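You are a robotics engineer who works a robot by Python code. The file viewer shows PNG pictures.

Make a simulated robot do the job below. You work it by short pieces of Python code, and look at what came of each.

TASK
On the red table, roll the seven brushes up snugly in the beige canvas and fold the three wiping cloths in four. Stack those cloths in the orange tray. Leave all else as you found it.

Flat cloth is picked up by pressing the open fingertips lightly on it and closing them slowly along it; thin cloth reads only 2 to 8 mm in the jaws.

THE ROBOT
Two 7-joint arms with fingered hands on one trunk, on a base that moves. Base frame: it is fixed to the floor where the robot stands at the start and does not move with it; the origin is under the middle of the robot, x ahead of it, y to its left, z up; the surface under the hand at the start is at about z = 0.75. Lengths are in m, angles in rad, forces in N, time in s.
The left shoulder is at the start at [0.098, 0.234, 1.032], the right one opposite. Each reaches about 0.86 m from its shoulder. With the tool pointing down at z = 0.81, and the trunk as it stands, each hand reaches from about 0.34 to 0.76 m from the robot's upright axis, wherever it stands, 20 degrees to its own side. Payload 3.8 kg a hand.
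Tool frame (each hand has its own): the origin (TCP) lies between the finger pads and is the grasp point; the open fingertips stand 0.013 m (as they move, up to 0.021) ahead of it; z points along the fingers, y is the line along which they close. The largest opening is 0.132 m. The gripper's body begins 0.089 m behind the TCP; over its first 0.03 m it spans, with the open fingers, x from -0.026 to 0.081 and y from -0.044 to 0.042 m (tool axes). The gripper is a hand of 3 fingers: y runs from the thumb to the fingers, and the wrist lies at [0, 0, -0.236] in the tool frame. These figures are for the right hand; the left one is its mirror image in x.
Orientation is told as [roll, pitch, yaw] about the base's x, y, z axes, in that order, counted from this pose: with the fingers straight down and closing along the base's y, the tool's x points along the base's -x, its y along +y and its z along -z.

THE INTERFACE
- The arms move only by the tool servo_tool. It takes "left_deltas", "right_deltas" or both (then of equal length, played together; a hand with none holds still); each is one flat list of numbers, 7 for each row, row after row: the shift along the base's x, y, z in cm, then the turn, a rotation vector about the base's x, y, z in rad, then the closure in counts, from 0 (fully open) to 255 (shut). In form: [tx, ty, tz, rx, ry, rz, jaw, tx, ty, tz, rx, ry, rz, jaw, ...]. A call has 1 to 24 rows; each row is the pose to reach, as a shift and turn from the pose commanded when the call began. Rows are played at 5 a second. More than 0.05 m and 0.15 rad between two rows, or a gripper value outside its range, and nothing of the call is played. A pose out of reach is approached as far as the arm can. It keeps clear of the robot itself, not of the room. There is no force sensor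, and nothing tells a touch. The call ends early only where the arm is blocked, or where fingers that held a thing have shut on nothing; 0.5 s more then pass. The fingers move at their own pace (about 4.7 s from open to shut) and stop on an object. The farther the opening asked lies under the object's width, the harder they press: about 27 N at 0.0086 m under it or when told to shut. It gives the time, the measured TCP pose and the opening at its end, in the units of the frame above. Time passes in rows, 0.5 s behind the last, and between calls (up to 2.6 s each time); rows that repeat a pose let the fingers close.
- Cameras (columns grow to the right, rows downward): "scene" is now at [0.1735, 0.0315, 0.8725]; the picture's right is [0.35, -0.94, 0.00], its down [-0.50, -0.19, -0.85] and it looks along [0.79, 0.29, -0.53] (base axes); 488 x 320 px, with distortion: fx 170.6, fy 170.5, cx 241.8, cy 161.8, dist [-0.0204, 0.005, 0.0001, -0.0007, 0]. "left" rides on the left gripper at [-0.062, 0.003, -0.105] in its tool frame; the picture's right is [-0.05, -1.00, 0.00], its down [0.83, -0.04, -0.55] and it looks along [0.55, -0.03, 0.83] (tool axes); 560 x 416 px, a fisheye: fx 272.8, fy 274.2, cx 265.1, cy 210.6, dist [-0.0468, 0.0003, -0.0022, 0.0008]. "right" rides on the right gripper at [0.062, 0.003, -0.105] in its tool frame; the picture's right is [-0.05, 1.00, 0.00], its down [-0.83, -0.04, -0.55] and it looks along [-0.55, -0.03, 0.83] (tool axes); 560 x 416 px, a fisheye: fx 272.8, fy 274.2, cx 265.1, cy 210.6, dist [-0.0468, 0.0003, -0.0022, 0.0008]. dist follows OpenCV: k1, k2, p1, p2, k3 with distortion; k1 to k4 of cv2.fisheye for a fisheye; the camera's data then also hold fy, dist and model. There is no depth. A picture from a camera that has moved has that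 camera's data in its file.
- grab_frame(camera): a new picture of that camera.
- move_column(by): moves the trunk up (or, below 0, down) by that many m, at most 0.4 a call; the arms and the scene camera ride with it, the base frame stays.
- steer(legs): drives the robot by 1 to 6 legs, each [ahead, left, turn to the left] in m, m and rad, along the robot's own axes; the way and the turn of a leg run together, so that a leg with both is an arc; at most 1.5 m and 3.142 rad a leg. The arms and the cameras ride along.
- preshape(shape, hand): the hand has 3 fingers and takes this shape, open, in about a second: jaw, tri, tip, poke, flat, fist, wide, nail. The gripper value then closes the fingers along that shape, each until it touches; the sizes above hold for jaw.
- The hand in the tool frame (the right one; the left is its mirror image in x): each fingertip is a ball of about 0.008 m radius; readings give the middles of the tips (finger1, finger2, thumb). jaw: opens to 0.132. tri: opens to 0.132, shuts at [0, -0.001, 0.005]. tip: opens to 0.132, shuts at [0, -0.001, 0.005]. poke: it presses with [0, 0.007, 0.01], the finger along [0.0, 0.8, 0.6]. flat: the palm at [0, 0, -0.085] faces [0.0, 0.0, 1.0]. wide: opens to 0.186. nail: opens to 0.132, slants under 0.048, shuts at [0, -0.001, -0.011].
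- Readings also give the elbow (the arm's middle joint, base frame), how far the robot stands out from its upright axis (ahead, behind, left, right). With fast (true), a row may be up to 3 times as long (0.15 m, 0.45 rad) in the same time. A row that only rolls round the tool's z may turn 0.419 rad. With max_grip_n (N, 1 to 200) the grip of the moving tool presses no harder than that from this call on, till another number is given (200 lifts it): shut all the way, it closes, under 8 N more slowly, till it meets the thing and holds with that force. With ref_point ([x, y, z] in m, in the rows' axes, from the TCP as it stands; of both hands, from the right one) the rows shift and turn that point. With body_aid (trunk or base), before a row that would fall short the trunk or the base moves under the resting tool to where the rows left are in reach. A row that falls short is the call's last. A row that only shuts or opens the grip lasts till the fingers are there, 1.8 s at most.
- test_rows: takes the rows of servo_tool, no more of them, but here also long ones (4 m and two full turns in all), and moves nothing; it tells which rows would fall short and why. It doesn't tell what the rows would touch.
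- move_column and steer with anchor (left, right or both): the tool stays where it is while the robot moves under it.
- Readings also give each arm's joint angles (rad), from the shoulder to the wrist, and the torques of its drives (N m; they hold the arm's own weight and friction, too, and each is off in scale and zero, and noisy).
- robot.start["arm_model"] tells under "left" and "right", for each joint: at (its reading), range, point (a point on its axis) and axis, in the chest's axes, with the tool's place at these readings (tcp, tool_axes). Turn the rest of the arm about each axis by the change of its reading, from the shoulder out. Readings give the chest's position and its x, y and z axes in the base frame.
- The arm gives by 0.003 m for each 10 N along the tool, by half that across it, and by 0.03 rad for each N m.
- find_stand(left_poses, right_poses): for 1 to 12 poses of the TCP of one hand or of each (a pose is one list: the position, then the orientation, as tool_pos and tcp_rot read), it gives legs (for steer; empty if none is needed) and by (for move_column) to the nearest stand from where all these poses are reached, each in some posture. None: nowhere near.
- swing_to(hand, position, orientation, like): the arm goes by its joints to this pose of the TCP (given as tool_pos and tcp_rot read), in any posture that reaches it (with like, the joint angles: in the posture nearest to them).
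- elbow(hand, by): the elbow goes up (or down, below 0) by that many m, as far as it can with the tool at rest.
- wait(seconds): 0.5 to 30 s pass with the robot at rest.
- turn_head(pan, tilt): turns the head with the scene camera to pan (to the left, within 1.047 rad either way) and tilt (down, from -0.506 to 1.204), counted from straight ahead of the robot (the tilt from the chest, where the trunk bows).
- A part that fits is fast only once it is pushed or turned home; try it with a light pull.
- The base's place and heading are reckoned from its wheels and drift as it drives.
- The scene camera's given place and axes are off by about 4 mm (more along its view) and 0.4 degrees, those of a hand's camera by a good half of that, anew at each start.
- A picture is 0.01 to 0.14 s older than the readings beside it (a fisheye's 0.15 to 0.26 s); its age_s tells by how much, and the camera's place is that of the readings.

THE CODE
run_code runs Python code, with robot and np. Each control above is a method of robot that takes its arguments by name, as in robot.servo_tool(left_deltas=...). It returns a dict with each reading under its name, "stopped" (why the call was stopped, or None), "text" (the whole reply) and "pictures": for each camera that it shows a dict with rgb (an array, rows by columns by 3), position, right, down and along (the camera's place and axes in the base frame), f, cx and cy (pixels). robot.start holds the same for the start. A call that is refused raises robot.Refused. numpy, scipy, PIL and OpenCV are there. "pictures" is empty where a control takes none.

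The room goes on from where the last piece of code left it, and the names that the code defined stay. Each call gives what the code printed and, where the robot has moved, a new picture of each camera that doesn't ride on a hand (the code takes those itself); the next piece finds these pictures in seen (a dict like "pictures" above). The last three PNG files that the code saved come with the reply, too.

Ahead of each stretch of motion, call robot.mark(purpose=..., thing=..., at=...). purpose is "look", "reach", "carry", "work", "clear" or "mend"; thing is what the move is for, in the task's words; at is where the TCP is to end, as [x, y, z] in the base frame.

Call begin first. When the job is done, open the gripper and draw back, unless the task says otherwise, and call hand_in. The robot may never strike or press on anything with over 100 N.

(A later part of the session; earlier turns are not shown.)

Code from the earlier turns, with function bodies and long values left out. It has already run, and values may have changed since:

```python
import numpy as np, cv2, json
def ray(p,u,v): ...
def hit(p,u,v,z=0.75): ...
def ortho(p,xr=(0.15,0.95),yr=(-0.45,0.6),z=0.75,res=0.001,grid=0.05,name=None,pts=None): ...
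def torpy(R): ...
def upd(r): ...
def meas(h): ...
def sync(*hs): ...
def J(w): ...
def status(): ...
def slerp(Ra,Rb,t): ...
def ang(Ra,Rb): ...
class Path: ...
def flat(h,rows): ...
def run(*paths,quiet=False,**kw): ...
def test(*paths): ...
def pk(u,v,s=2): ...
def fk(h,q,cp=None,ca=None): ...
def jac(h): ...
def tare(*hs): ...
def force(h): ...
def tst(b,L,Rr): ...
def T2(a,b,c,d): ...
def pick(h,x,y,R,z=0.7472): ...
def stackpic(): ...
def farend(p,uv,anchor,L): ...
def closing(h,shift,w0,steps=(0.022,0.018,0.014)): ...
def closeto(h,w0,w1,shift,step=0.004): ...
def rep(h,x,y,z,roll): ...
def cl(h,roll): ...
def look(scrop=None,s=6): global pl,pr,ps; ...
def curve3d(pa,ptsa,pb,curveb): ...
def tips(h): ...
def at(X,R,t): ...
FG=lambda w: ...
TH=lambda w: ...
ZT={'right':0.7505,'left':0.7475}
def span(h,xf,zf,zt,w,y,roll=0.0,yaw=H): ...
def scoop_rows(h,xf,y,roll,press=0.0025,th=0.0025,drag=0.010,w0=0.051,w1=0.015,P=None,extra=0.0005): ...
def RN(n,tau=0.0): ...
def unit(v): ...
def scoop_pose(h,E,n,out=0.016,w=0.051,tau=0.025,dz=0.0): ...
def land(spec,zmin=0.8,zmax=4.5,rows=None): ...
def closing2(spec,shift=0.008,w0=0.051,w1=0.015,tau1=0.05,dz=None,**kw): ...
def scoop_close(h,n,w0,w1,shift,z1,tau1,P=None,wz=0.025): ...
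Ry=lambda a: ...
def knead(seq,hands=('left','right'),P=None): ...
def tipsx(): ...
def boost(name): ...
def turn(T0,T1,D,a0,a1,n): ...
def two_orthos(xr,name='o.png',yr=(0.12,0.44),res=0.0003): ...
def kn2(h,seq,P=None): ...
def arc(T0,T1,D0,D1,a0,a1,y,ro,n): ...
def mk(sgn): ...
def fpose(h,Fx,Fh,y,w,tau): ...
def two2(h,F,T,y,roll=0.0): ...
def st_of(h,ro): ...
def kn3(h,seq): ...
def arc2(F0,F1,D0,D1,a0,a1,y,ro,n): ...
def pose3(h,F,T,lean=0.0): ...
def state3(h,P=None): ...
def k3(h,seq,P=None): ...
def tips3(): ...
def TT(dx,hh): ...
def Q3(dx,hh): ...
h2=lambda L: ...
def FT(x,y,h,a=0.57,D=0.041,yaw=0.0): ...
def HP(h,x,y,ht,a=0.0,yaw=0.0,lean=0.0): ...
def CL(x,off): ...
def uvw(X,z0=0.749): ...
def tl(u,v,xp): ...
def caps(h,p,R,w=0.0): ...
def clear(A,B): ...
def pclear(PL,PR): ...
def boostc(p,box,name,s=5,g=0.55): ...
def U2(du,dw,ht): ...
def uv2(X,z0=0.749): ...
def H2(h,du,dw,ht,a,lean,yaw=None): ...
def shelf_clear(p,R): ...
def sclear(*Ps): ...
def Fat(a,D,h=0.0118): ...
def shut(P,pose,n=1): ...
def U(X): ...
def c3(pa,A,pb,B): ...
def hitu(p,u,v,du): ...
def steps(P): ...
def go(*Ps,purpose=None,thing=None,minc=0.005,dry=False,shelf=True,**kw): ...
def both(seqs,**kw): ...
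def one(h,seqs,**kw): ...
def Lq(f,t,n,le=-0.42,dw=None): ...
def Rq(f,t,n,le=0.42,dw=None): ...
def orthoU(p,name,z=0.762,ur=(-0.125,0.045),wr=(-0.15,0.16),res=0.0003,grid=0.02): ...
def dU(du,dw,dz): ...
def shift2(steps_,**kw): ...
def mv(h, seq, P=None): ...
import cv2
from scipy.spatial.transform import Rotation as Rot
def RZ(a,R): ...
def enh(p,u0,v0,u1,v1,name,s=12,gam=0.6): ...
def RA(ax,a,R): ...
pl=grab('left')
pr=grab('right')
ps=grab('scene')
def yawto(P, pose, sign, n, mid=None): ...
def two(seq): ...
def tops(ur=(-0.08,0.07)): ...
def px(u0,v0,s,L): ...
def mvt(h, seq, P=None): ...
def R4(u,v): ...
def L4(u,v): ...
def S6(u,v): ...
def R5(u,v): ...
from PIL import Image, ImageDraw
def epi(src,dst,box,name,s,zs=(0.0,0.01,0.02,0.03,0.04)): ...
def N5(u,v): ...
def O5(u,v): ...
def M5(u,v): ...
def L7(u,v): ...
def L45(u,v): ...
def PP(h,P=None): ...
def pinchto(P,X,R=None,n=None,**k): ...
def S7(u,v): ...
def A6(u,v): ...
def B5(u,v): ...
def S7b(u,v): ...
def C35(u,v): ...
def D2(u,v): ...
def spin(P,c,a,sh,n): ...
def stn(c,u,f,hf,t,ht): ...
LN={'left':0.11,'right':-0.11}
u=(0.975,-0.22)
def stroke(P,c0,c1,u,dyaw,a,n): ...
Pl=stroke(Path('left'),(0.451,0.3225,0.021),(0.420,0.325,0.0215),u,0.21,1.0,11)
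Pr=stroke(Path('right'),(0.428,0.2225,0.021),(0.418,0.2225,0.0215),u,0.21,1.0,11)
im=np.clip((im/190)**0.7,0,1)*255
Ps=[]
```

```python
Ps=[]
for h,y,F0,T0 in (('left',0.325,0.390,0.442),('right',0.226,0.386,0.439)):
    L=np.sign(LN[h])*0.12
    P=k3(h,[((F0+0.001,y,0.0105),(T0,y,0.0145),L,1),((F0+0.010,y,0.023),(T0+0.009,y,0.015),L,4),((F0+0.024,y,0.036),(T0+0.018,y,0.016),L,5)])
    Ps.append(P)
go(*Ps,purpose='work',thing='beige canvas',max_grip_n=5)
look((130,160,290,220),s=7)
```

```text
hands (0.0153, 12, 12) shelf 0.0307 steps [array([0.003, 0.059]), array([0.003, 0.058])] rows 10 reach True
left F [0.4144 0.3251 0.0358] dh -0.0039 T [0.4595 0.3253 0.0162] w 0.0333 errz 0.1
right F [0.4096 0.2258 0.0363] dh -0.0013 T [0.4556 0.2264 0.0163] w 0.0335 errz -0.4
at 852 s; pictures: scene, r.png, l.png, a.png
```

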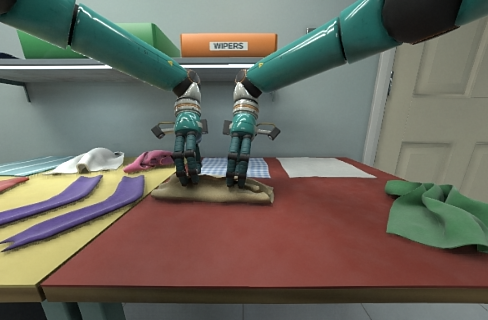

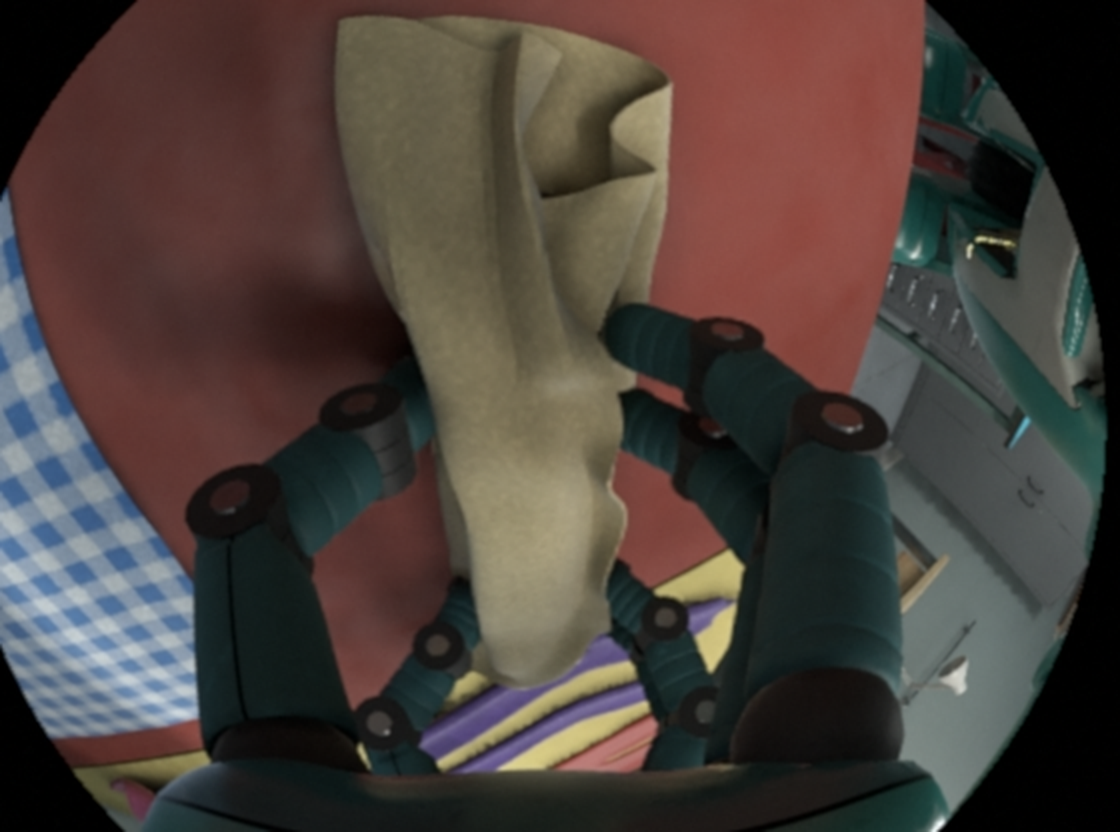

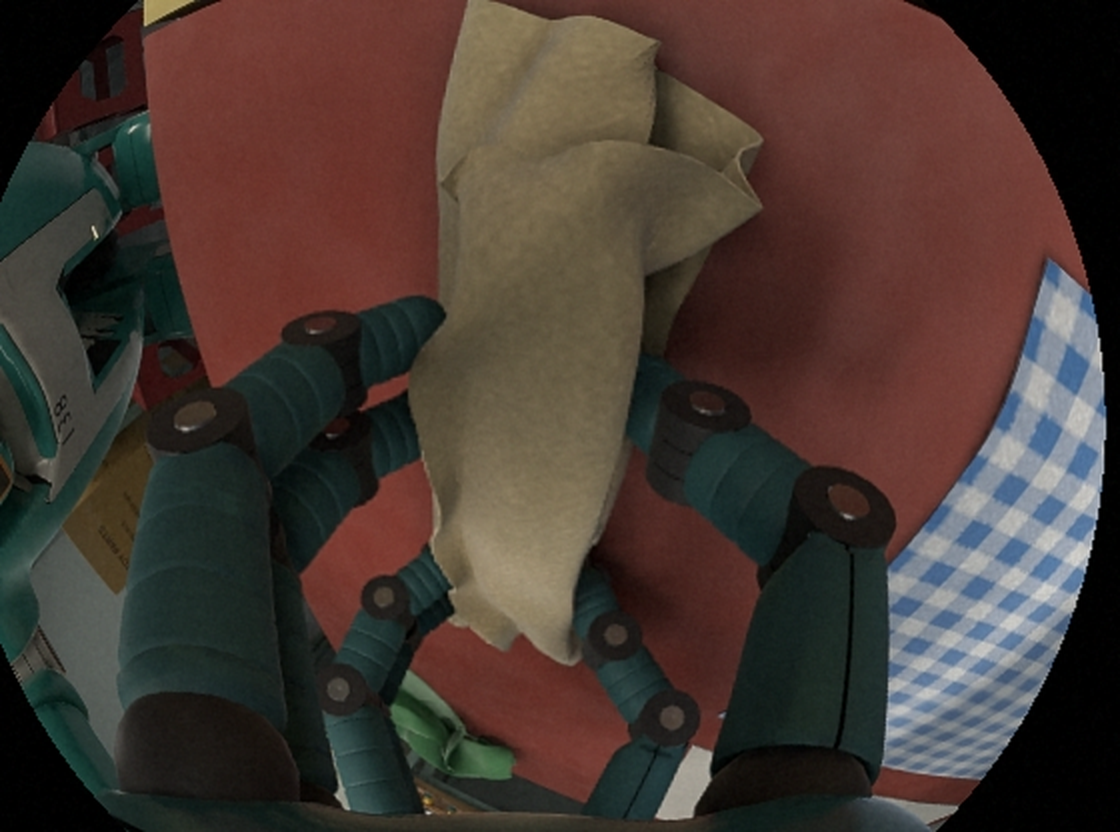

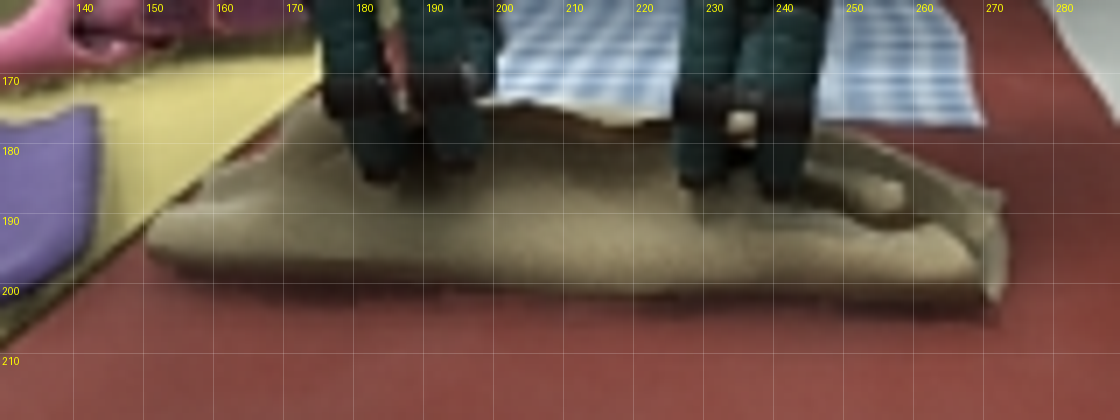

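```python
ortho(pr,xr=(0.37,0.50),yr=(0.11,0.42),z=0.77,res=0.0003,grid=0.02,name='r.png')
ortho(pl,xr=(0.37,0.50),yr=(0.11,0.42),z=0.77,res=0.0003,grid=0.02,name='l.png')
im=ps['rgb'][165:210,140:285].astype(float); im=np.clip((im/170)**0.7,0,1)*255
Image.fromarray(cv2.resize(im.astype(np.uint8),None,fx=7.5,fy=7.5,interpolation=cv2.INTER_CUBIC)).save('a.png')
for u_,v_ in ((145,245),(220,270),(400,280),(600,290),(750,292),(880,298),(990,300)): print(hit(*S7b(u_,v_),0.754).round(3))
print(pl['position'],pr['position'])
```

```text
[0.419 0.409 0.754]
[0.402 0.379 0.754]
[0.396 0.325 0.754]
[0.39  0.267 0.754]
[0.389 0.225 0.754]
[0.386 0.189 0.754]
[0.385 0.159 0.754]
[0.4755 0.4008 0.866 ] [0.4726 0.149  0.8699]
at 852 s; pictures: r.png, l.png, a.png
```

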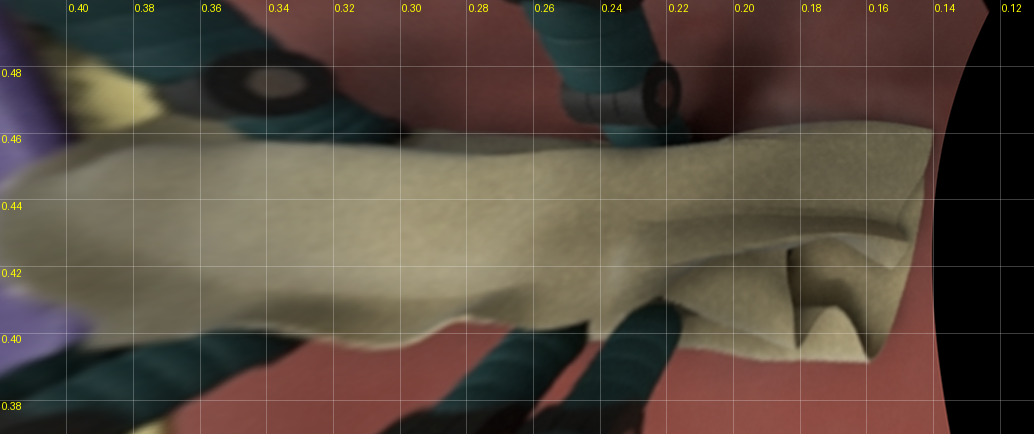

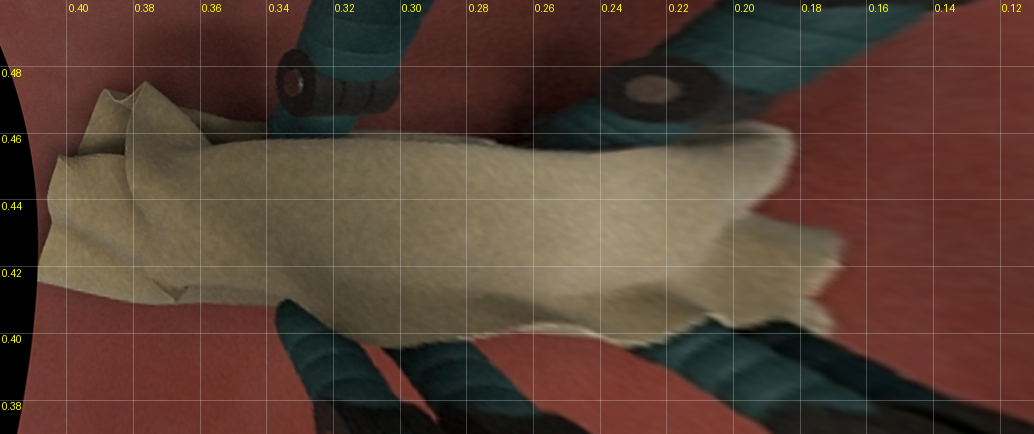

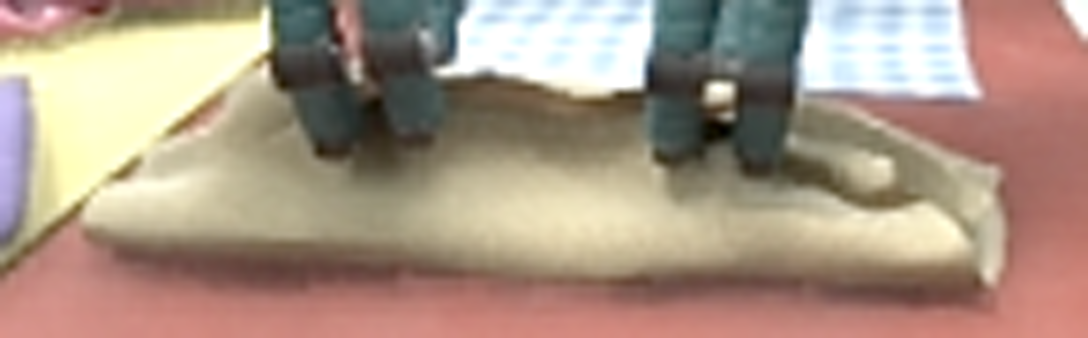

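```python
Ps=[]
for h,y,F0,T0 in (('left',0.325,0.414,0.460),('right',0.226,0.410,0.457)):
    L=np.sign(LN[h])*0.12
    P=k3(h,[((F0-0.010,y,0.039),(T0,y,0.016),L,2),((F0-0.028,y,0.043),(T0,y,0.016),L,4),((F0-0.026,y,0.056),(T0+0.001,y,0.018),L,2)])
    Ps.append(P)
go(*Ps,purpose='work',thing='beige canvas')
look((130,160,290,220),s=7)
```

```text
hands (0.0171, 12, 12) shelf 0.0273 steps [array([0.004, 0.066]), array([0.004, 0.066])] rows 8 reach True
left F [0.3879 0.3243 0.056 ] dh -0.0041 T [0.461  0.3245 0.0184] w 0.0648 errz -0.1
right F [0.3847 0.2249 0.0566] dh -0.0026 T [0.4585 0.2259 0.0181] w 0.0655 errz 0.5
at 854 s; pictures: scene, r.png, l.png, a.png
```

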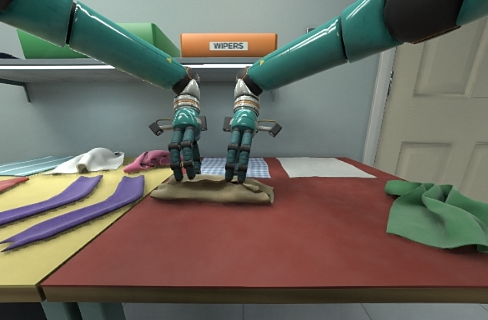

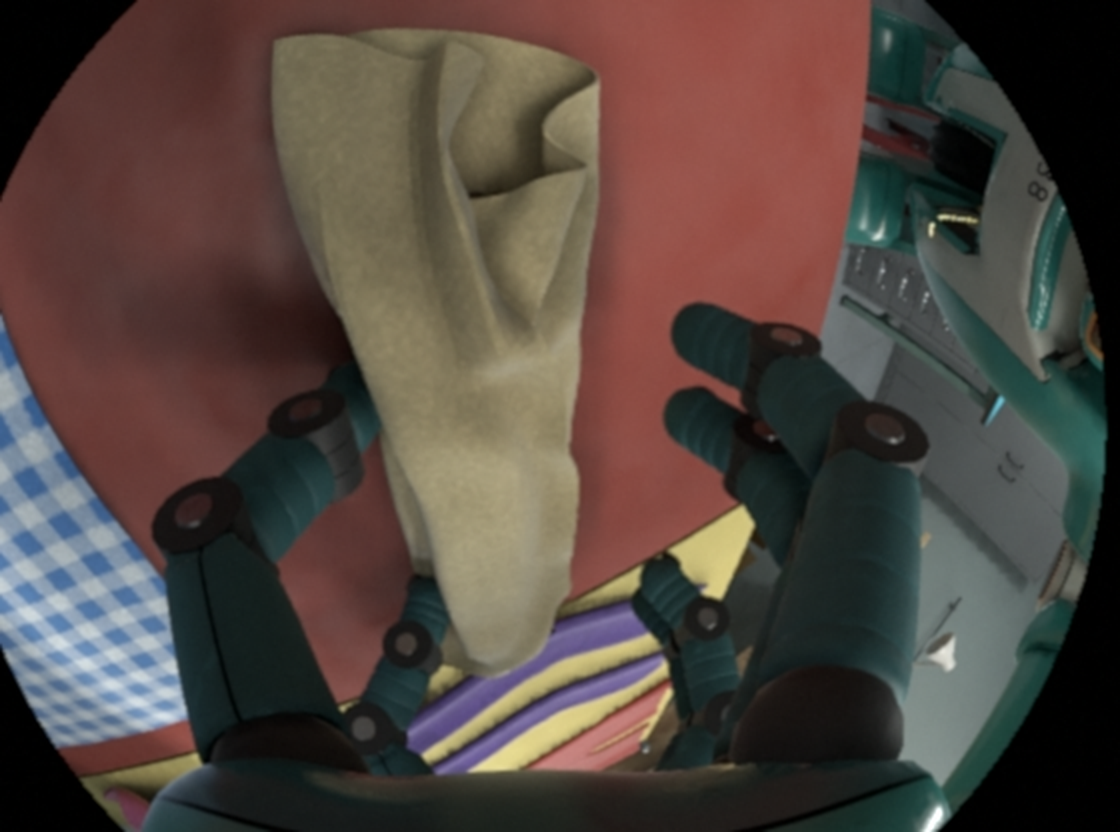

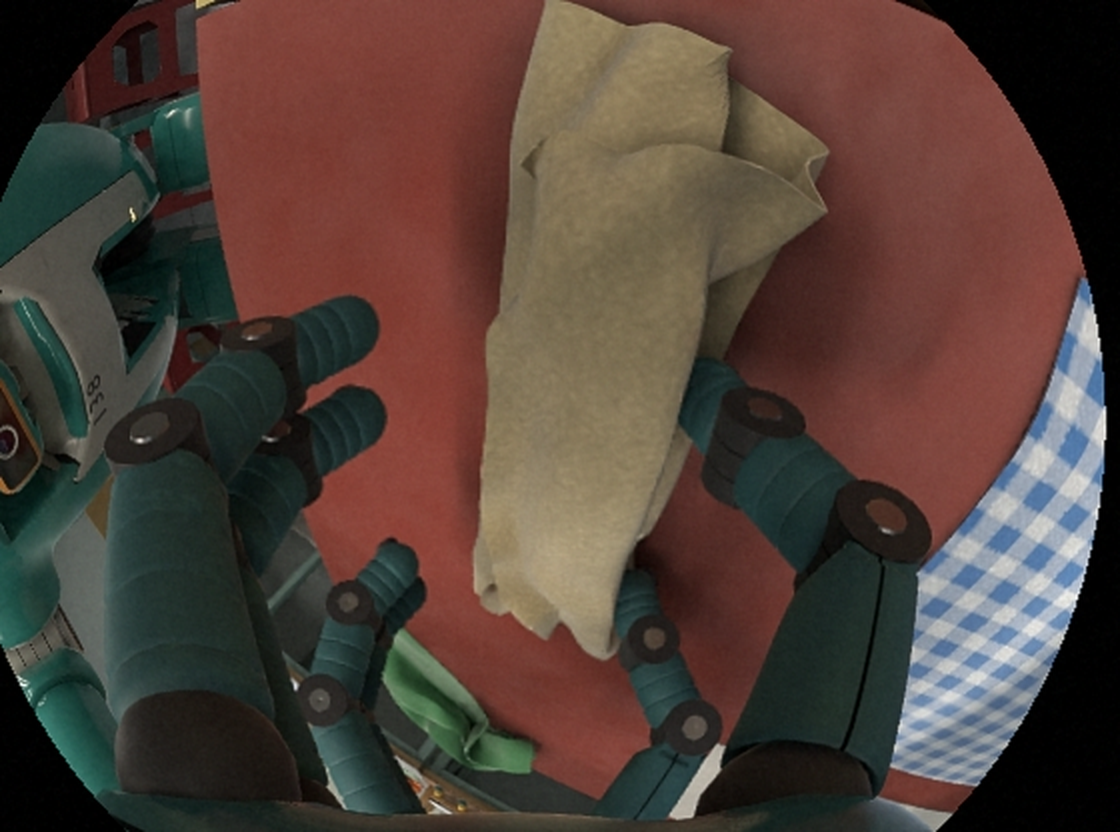

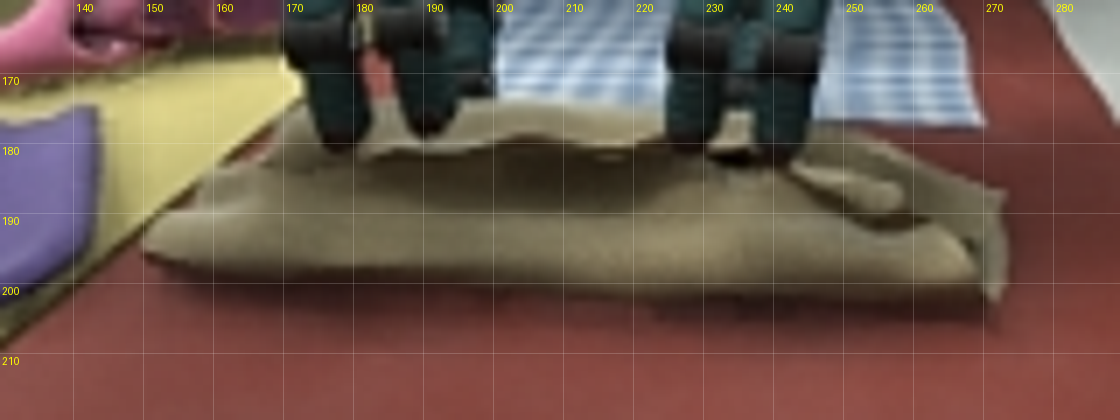

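```python
Ps=[]
for h,y,cx in (('left',0.325,0.4355),('right',0.228,0.432)):
    L=np.sign(LN[h])*0.12
    def pol(a,r): return (cx+r*np.cos(np.radians(a)),y,0.021+r*np.sin(np.radians(a)))
    P=k3(h,[((cx-0.024,y,0.058),pol(-8,0.028),L,3),(pol(122,0.031),pol(-8,0.027),L,3),(pol(135,0.028),pol(0,0.0265),L,2),(pol(155,0.0275),pol(14,0.027),L,3),(pol(178,0.028),pol(26,0.028),L,3)])
    Ps.append(P)
go(*Ps,purpose='work',thing='beige canvas',max_grip_n=2.5)
look((130,160,290,220),s=7)
```

```text
hands (0.0133, 12, 12) shelf 0.0229 steps [array([0.005, 0.107]), array([0.005, 0.107])] rows 14 reach True
left F [0.4064 0.3244 0.0227] dh -0.0031 T [0.4594 0.325  0.0332] w 0.0364 errz -0.1
right F [0.4036 0.227  0.0232] dh -0.0031 T [0.457  0.2277 0.0338] w 0.0369 errz 0.7
at 858 s; pictures: scene, r.png, l.png, a.png
```

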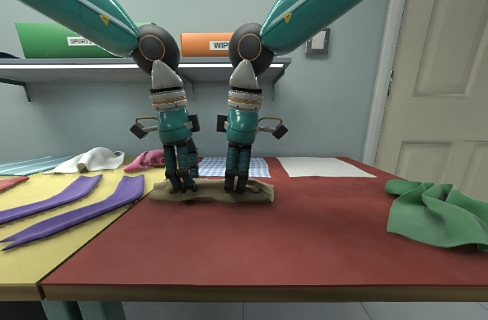

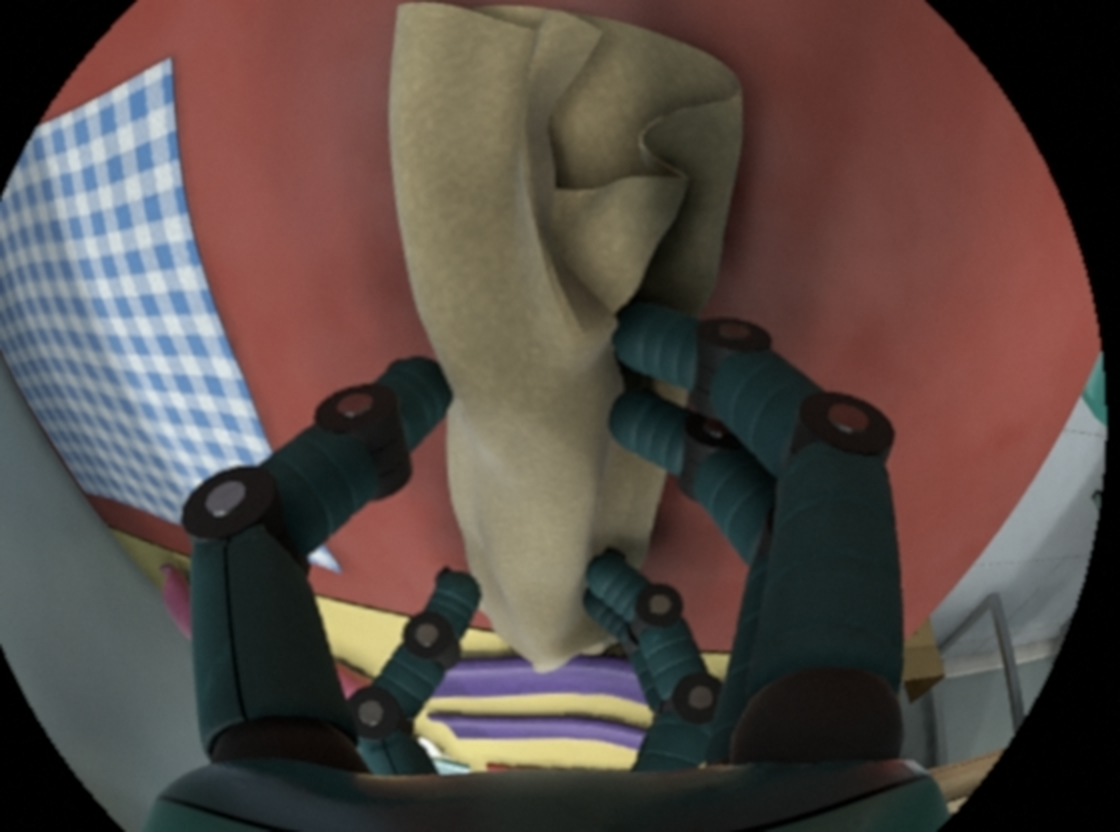

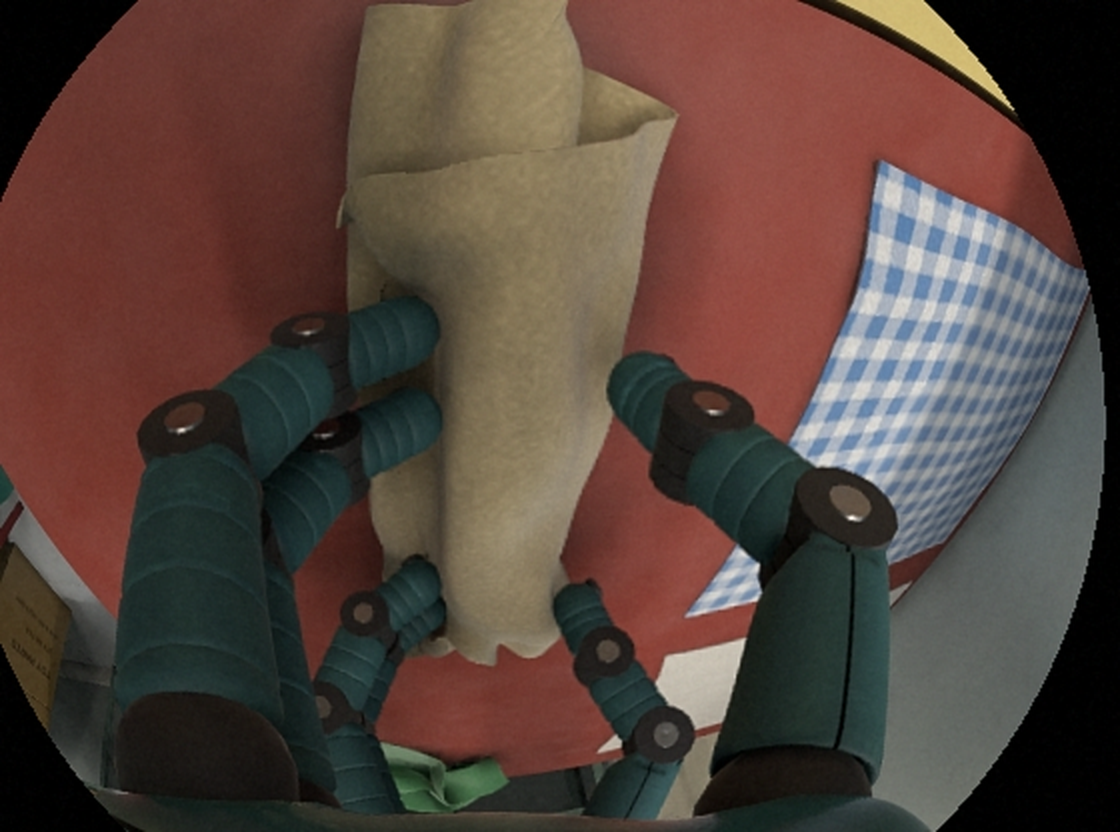

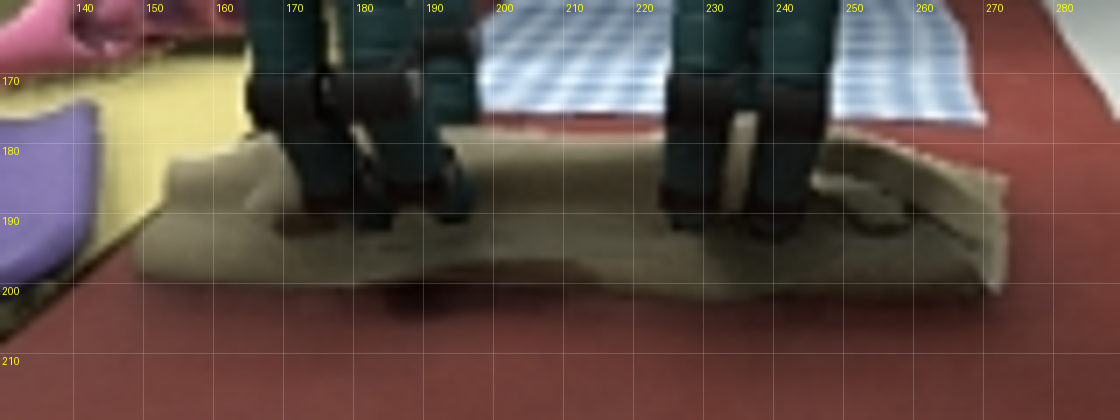

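```python
Ps=[]
for h,y,F0,T0 in (('left',0.325,0.406,0.4605),('right',0.228,0.4035,0.457)):
    L=np.sign(LN[h])*0.12; s=1 if h=='left' else -1
    P=k3(h,[((F0-0.008,y,0.026),(T0,y,0.033),L,2),((F0-0.018,y,0.032),(T0,y,0.033),L,2),((F0-0.018,y,0.040),(T0+0.010,y,0.040),L,3),((F0-0.012,y+s*0.02,0.085),(T0+0.012,y+s*0.02,0.09),L*0.5,4)])
    Ps.append(P)
go(*Ps,purpose='clear',thing='beige canvas')
look((130,160,290,220),s=7)
ortho(pr,xr=(0.37,0.50),yr=(0.11,0.42),z=0.77,res=0.0003,grid=0.02,name='r.png')
```

```text
hands (0.0132, 12, 12) shelf 0.1093 steps [array([0.013, 0.051]), array([0.013, 0.052])] rows 11 reach True
left F [0.3934 0.345  0.086 ] dh -0.0018 T [0.4733 0.3443 0.0903] w 0.0612 errz -0.0
right F [0.3913 0.207  0.0854] dh -0.0026 T [0.47   0.2068 0.0895] w 0.061 errz 0.1
at 861 s; pictures: scene, l.png, a.png, r.png
```

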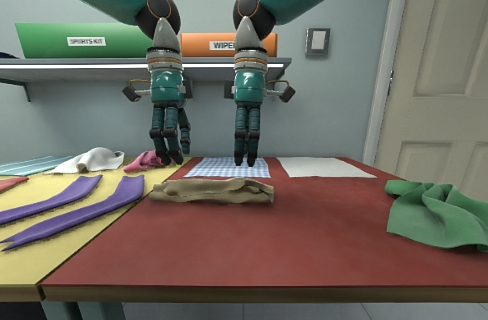

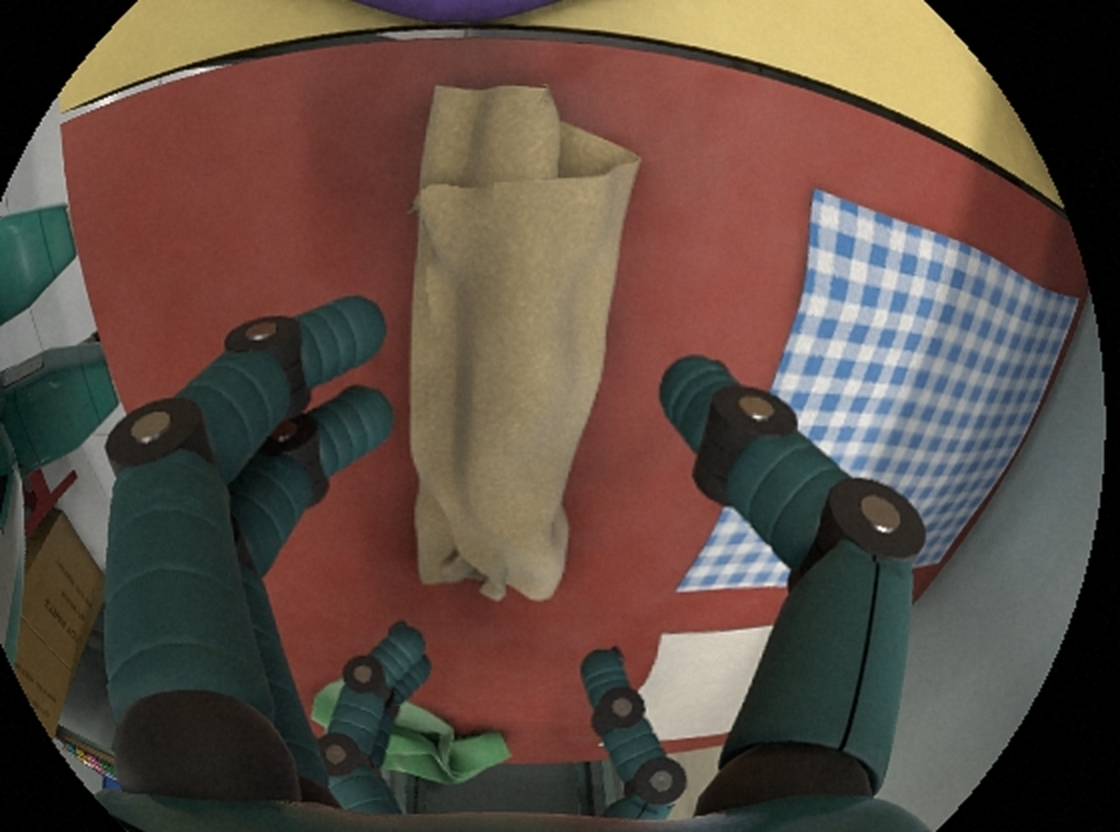

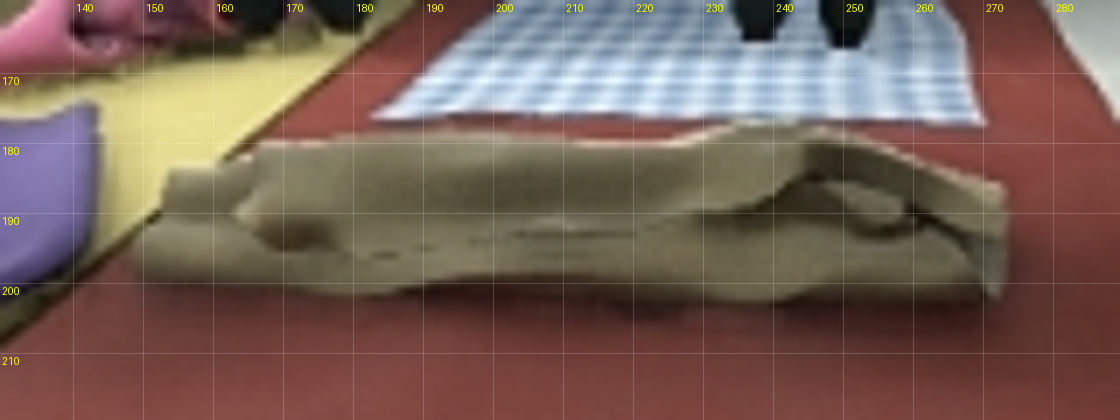

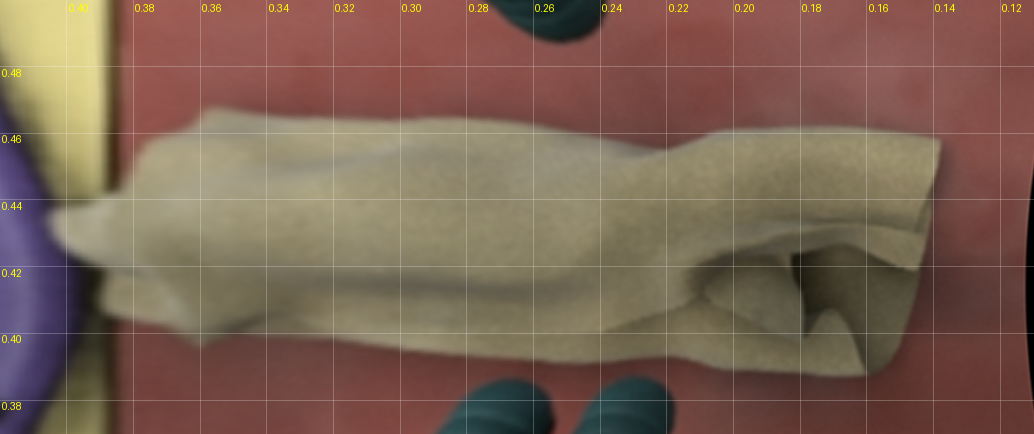

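```python
def atx(o,x):
    d=ray(*o); p=o[0]['position']; return p+d*(x-p[0])/d[0]
for u_,v_ in ((235,212),(285,222),(330,235),(350,258),(430,248),(500,237),(600,233),(700,213),(770,200),(805,175)):
    print((u_,v_),[(atx(S7b(u_,v_),x)-[0,0,0.75]).round(3).tolist() for x in (0.40,0.41)])
for u_,v_ in ((450,133),(650,143),(770,122)): print('top',(atx(S7b(u_,v_),0.44)-[0,0,0.75]).round(3))
for u_,v_ in ((200,285),(350,293),(550,273),(750,300)): print('ledge',(atx(S7b(u_,v_),0.397)-[0,0,0.75]).round(3))
ortho(pl,xr=(0.37,0.50),yr=(0.11,0.42),z=0.768,res=0.0003,grid=0.02,name='l.png')
im=ps['rgb'][170:210,140:285].astype(float); im=np.clip((im/150)**0.9,0,1)*255
Image.fromarray(cv2.resize(im.astype(np.uint8),None,fx=7.5,fy=7.5,interpolation=cv2.INTER_CUBIC)).save('a.png')
enh(pl,195,35,330,310,'r.png',s=4,gam=1.0)
```

```text
(235, 212) [[0.4, 0.371, 0.022], [0.41, 0.376, 0.018]]
(285, 222) [[0.4, 0.357, 0.019], [0.41, 0.362, 0.015]]
(330, 235) [[0.4, 0.345, 0.015], [0.41, 0.349, 0.011]]
(350, 258) [[0.4, 0.34, 0.008], [0.41, 0.344, 0.003]]
(430, 248) [[0.4, 0.317, 0.011], [0.41, 0.32, 0.007]]
(500, 237) [[0.4, 0.296, 0.015], [0.41, 0.299, 0.01]]
(600, 233) [[0.4, 0.268, 0.016], [0.41, 0.27, 0.012]]
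(700, 213) [[0.4, 0.239, 0.022], [0.41, 0.24, 0.018]]
(770, 200) [[0.4, 0.22, 0.026], [0.41, 0.22, 0.022]]
(805, 175) [[0.4, 0.21, 0.034], [0.41, 0.21, 0.03]]
top [0.44  0.32  0.032]
top [0.44  0.258 0.028]
top [0.44  0.22  0.035]
ledge [0.397 0.382 0.001]
ledge [ 0.397  0.34  -0.001]
ledge [0.397 0.282 0.005]
ledge [ 0.397  0.225 -0.003]
at 861 s; pictures: l.png, a.png, r.png
```

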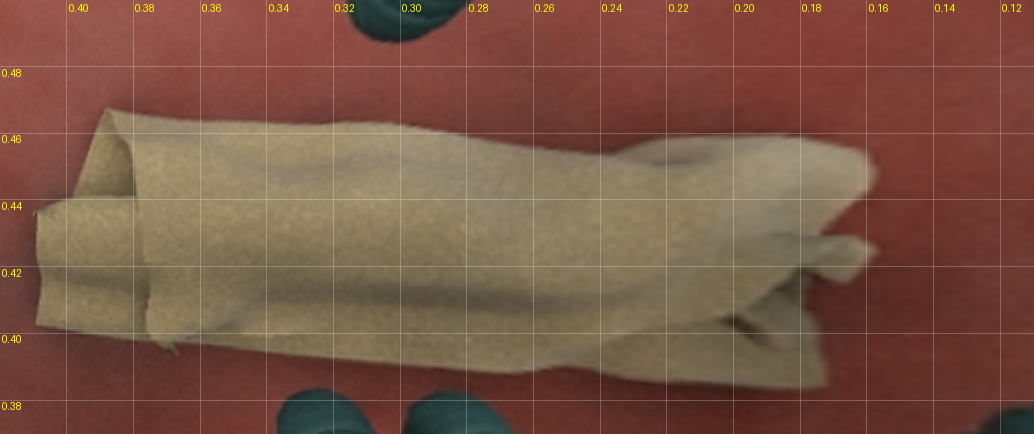

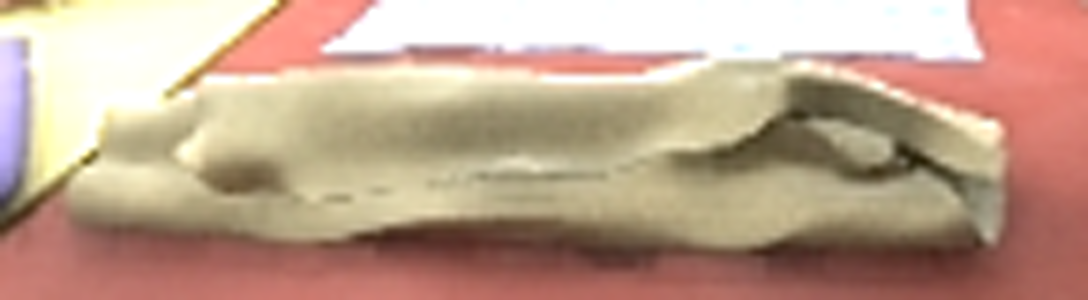

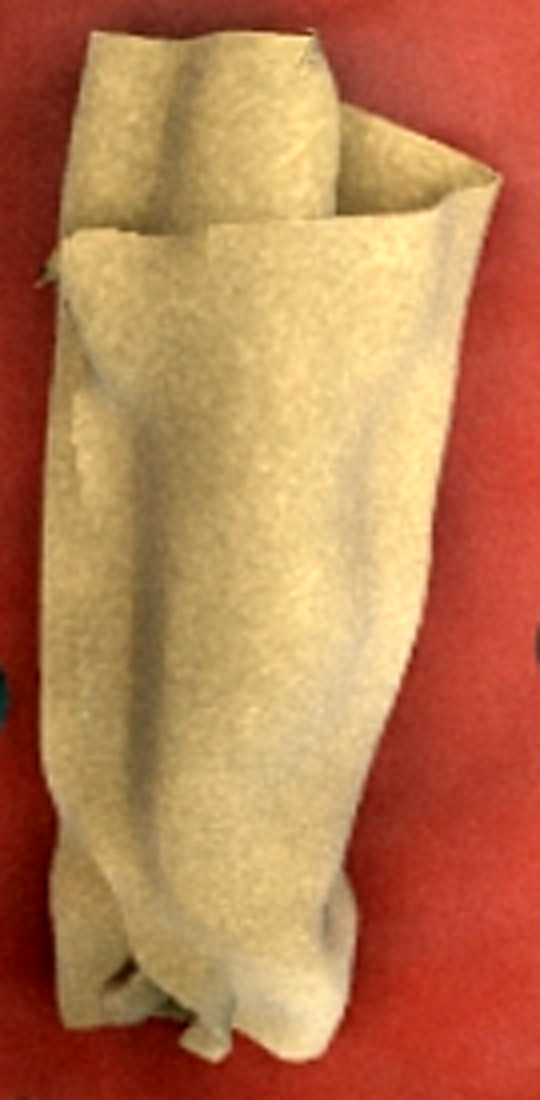

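```python
Pl=Path('left'); Pr=Path('right')
Pl.to(*pose3('left',(0.376,0.366,0.040),(0.480,0.366,0.044),0.08),n=4)
k3('left',[((0.380,0.366,0.0175),(0.480,0.366,0.022),0.08,2),((0.397,0.365,0.0175),(0.478,0.365,0.020),0.08,3),((0.400,0.338,0.0195),(0.474,0.338,0.018),0.1,4)],Pl)
Pr.to(*pose3('right',(0.372,0.216,0.042),(0.476,0.216,0.046),-0.08),n=4)
k3('right',[((0.376,0.216,0.021),(0.476,0.216,0.022),-0.08,2),((0.396,0.217,0.020),(0.472,0.217,0.020),-0.08,3),((0.399,0.228,0.020),(0.468,0.228,0.018),-0.1,4)],Pr)
go(Pl,Pr,purpose='reach',thing='beige canvas',max_grip_n=4)
look((130,160,290,220),s=7)
```

```text
hands (0.0215, 12, 12) shelf 0.1009 steps [array([0.013, 0.015]), array([0.011, 0.015])] rows 13 reach True
left F [0.3996 0.338  0.0195] dh -0.0025 T [0.4732 0.3382 0.0175] w 0.0565 errz -0.5
right F [0.3994 0.2278 0.0206] dh -0.0022 T [0.4676 0.2273 0.0187] w 0.0509 errz 0.5
at 864 s; pictures: scene, r.png, l.png, a.png
```

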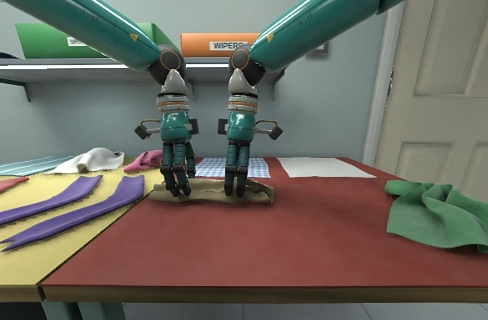

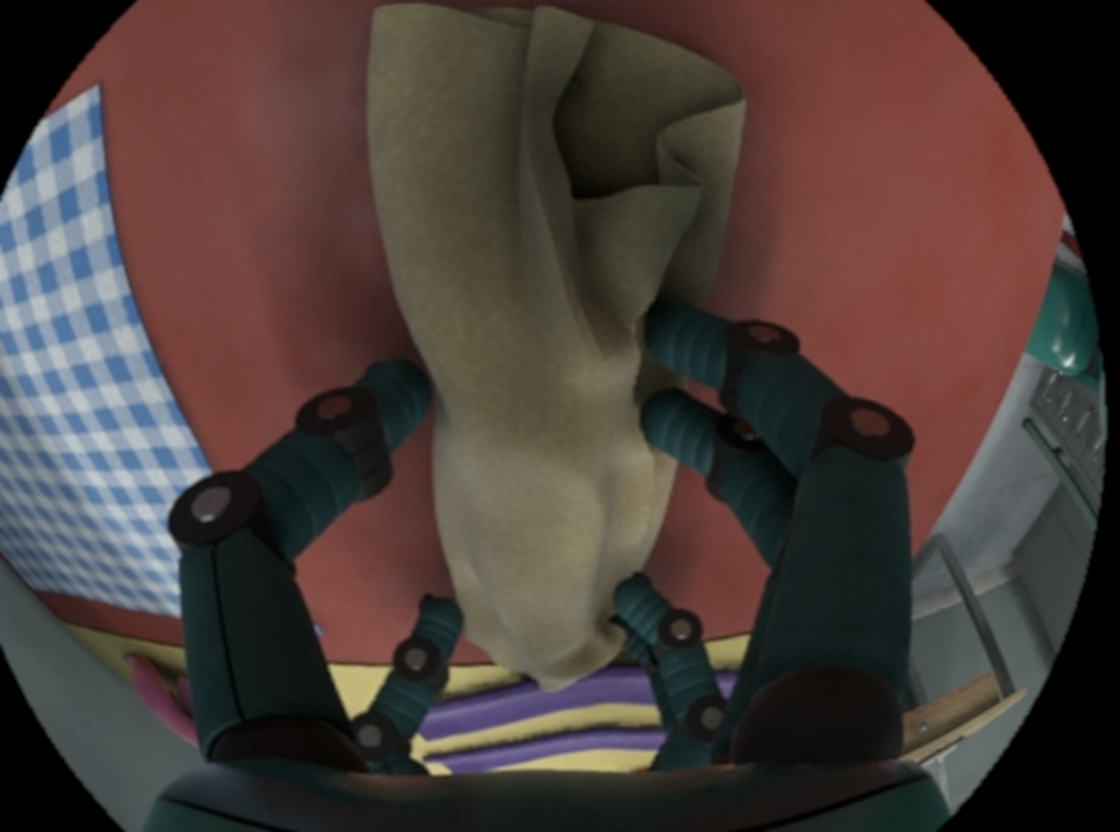

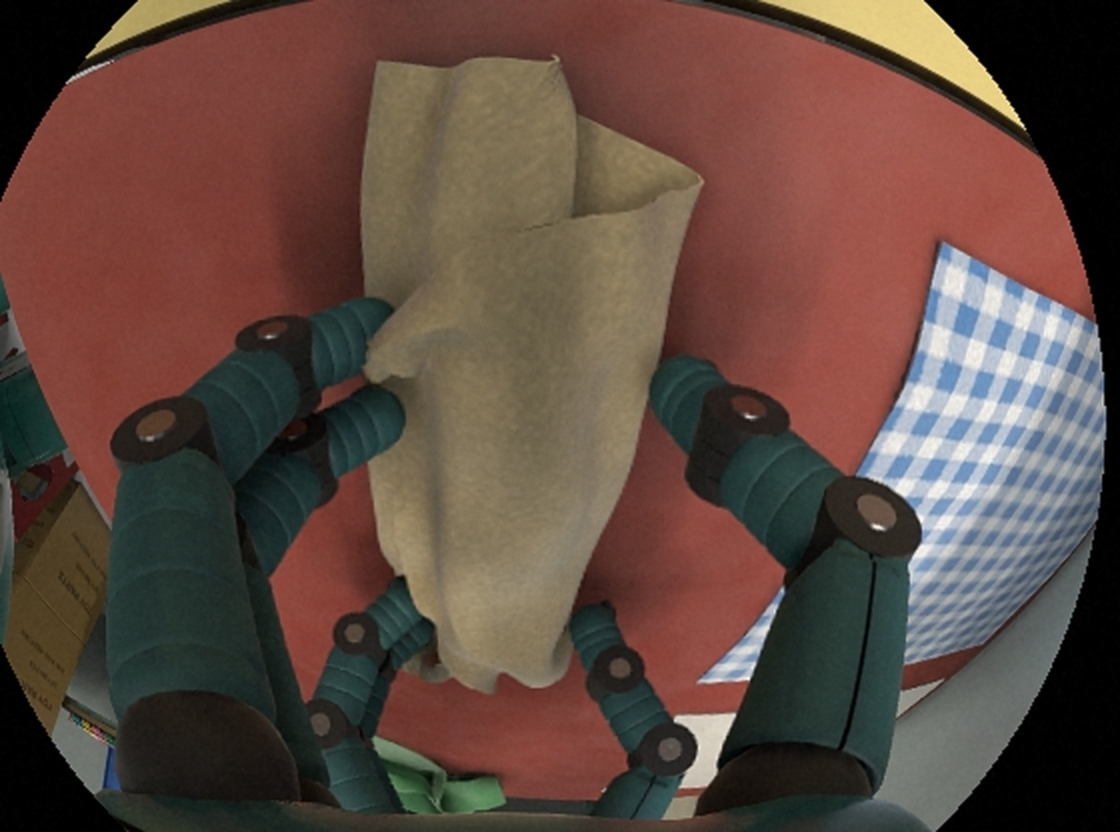

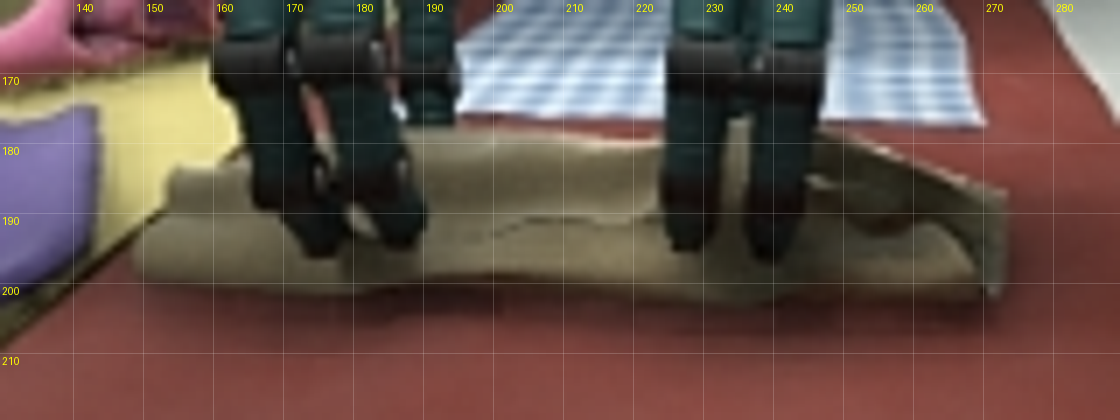

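```python
Ps=[]
for h,y,dx in (('left',0.338,0.003),('right',0.228,-0.001)):
    L=np.sign(LN[h])*0.1
    seq=[((0.405,0.018),(0.459,0.016),4),((0.405,0.018),(0.457,0.016),2),((0.407,0.030),(0.459,0.017),3),((0.413,0.039),(0.460,0.018),3),((0.419,0.044),(0.462,0.020),2)]
    Ps.append(k3(h,[((f[0]+dx,y,f[1]),(t[0]+dx,y,t[1]),L,n) for f,t,n in seq]))
go(*Ps,purpose='work',thing='beige canvas',max_grip_n=4)
look((130,160,290,220),s=7)
```

```text
hands (0.0215, 12, 12) shelf 0.0207 steps [array([0.003, 0.07 ]), array([0.003, 0.07 ])] rows 14 reach True
left F [0.4248 0.3374 0.0436] dh -0.0029 T [0.4625 0.3373 0.0226] w 0.0293 errz 0.1
right F [0.4221 0.2272 0.0435] dh -0.0024 T [0.4588 0.2268 0.0226] w 0.0277 errz 0.6
at 867 s; pictures: scene, r.png, l.png, a.png
```

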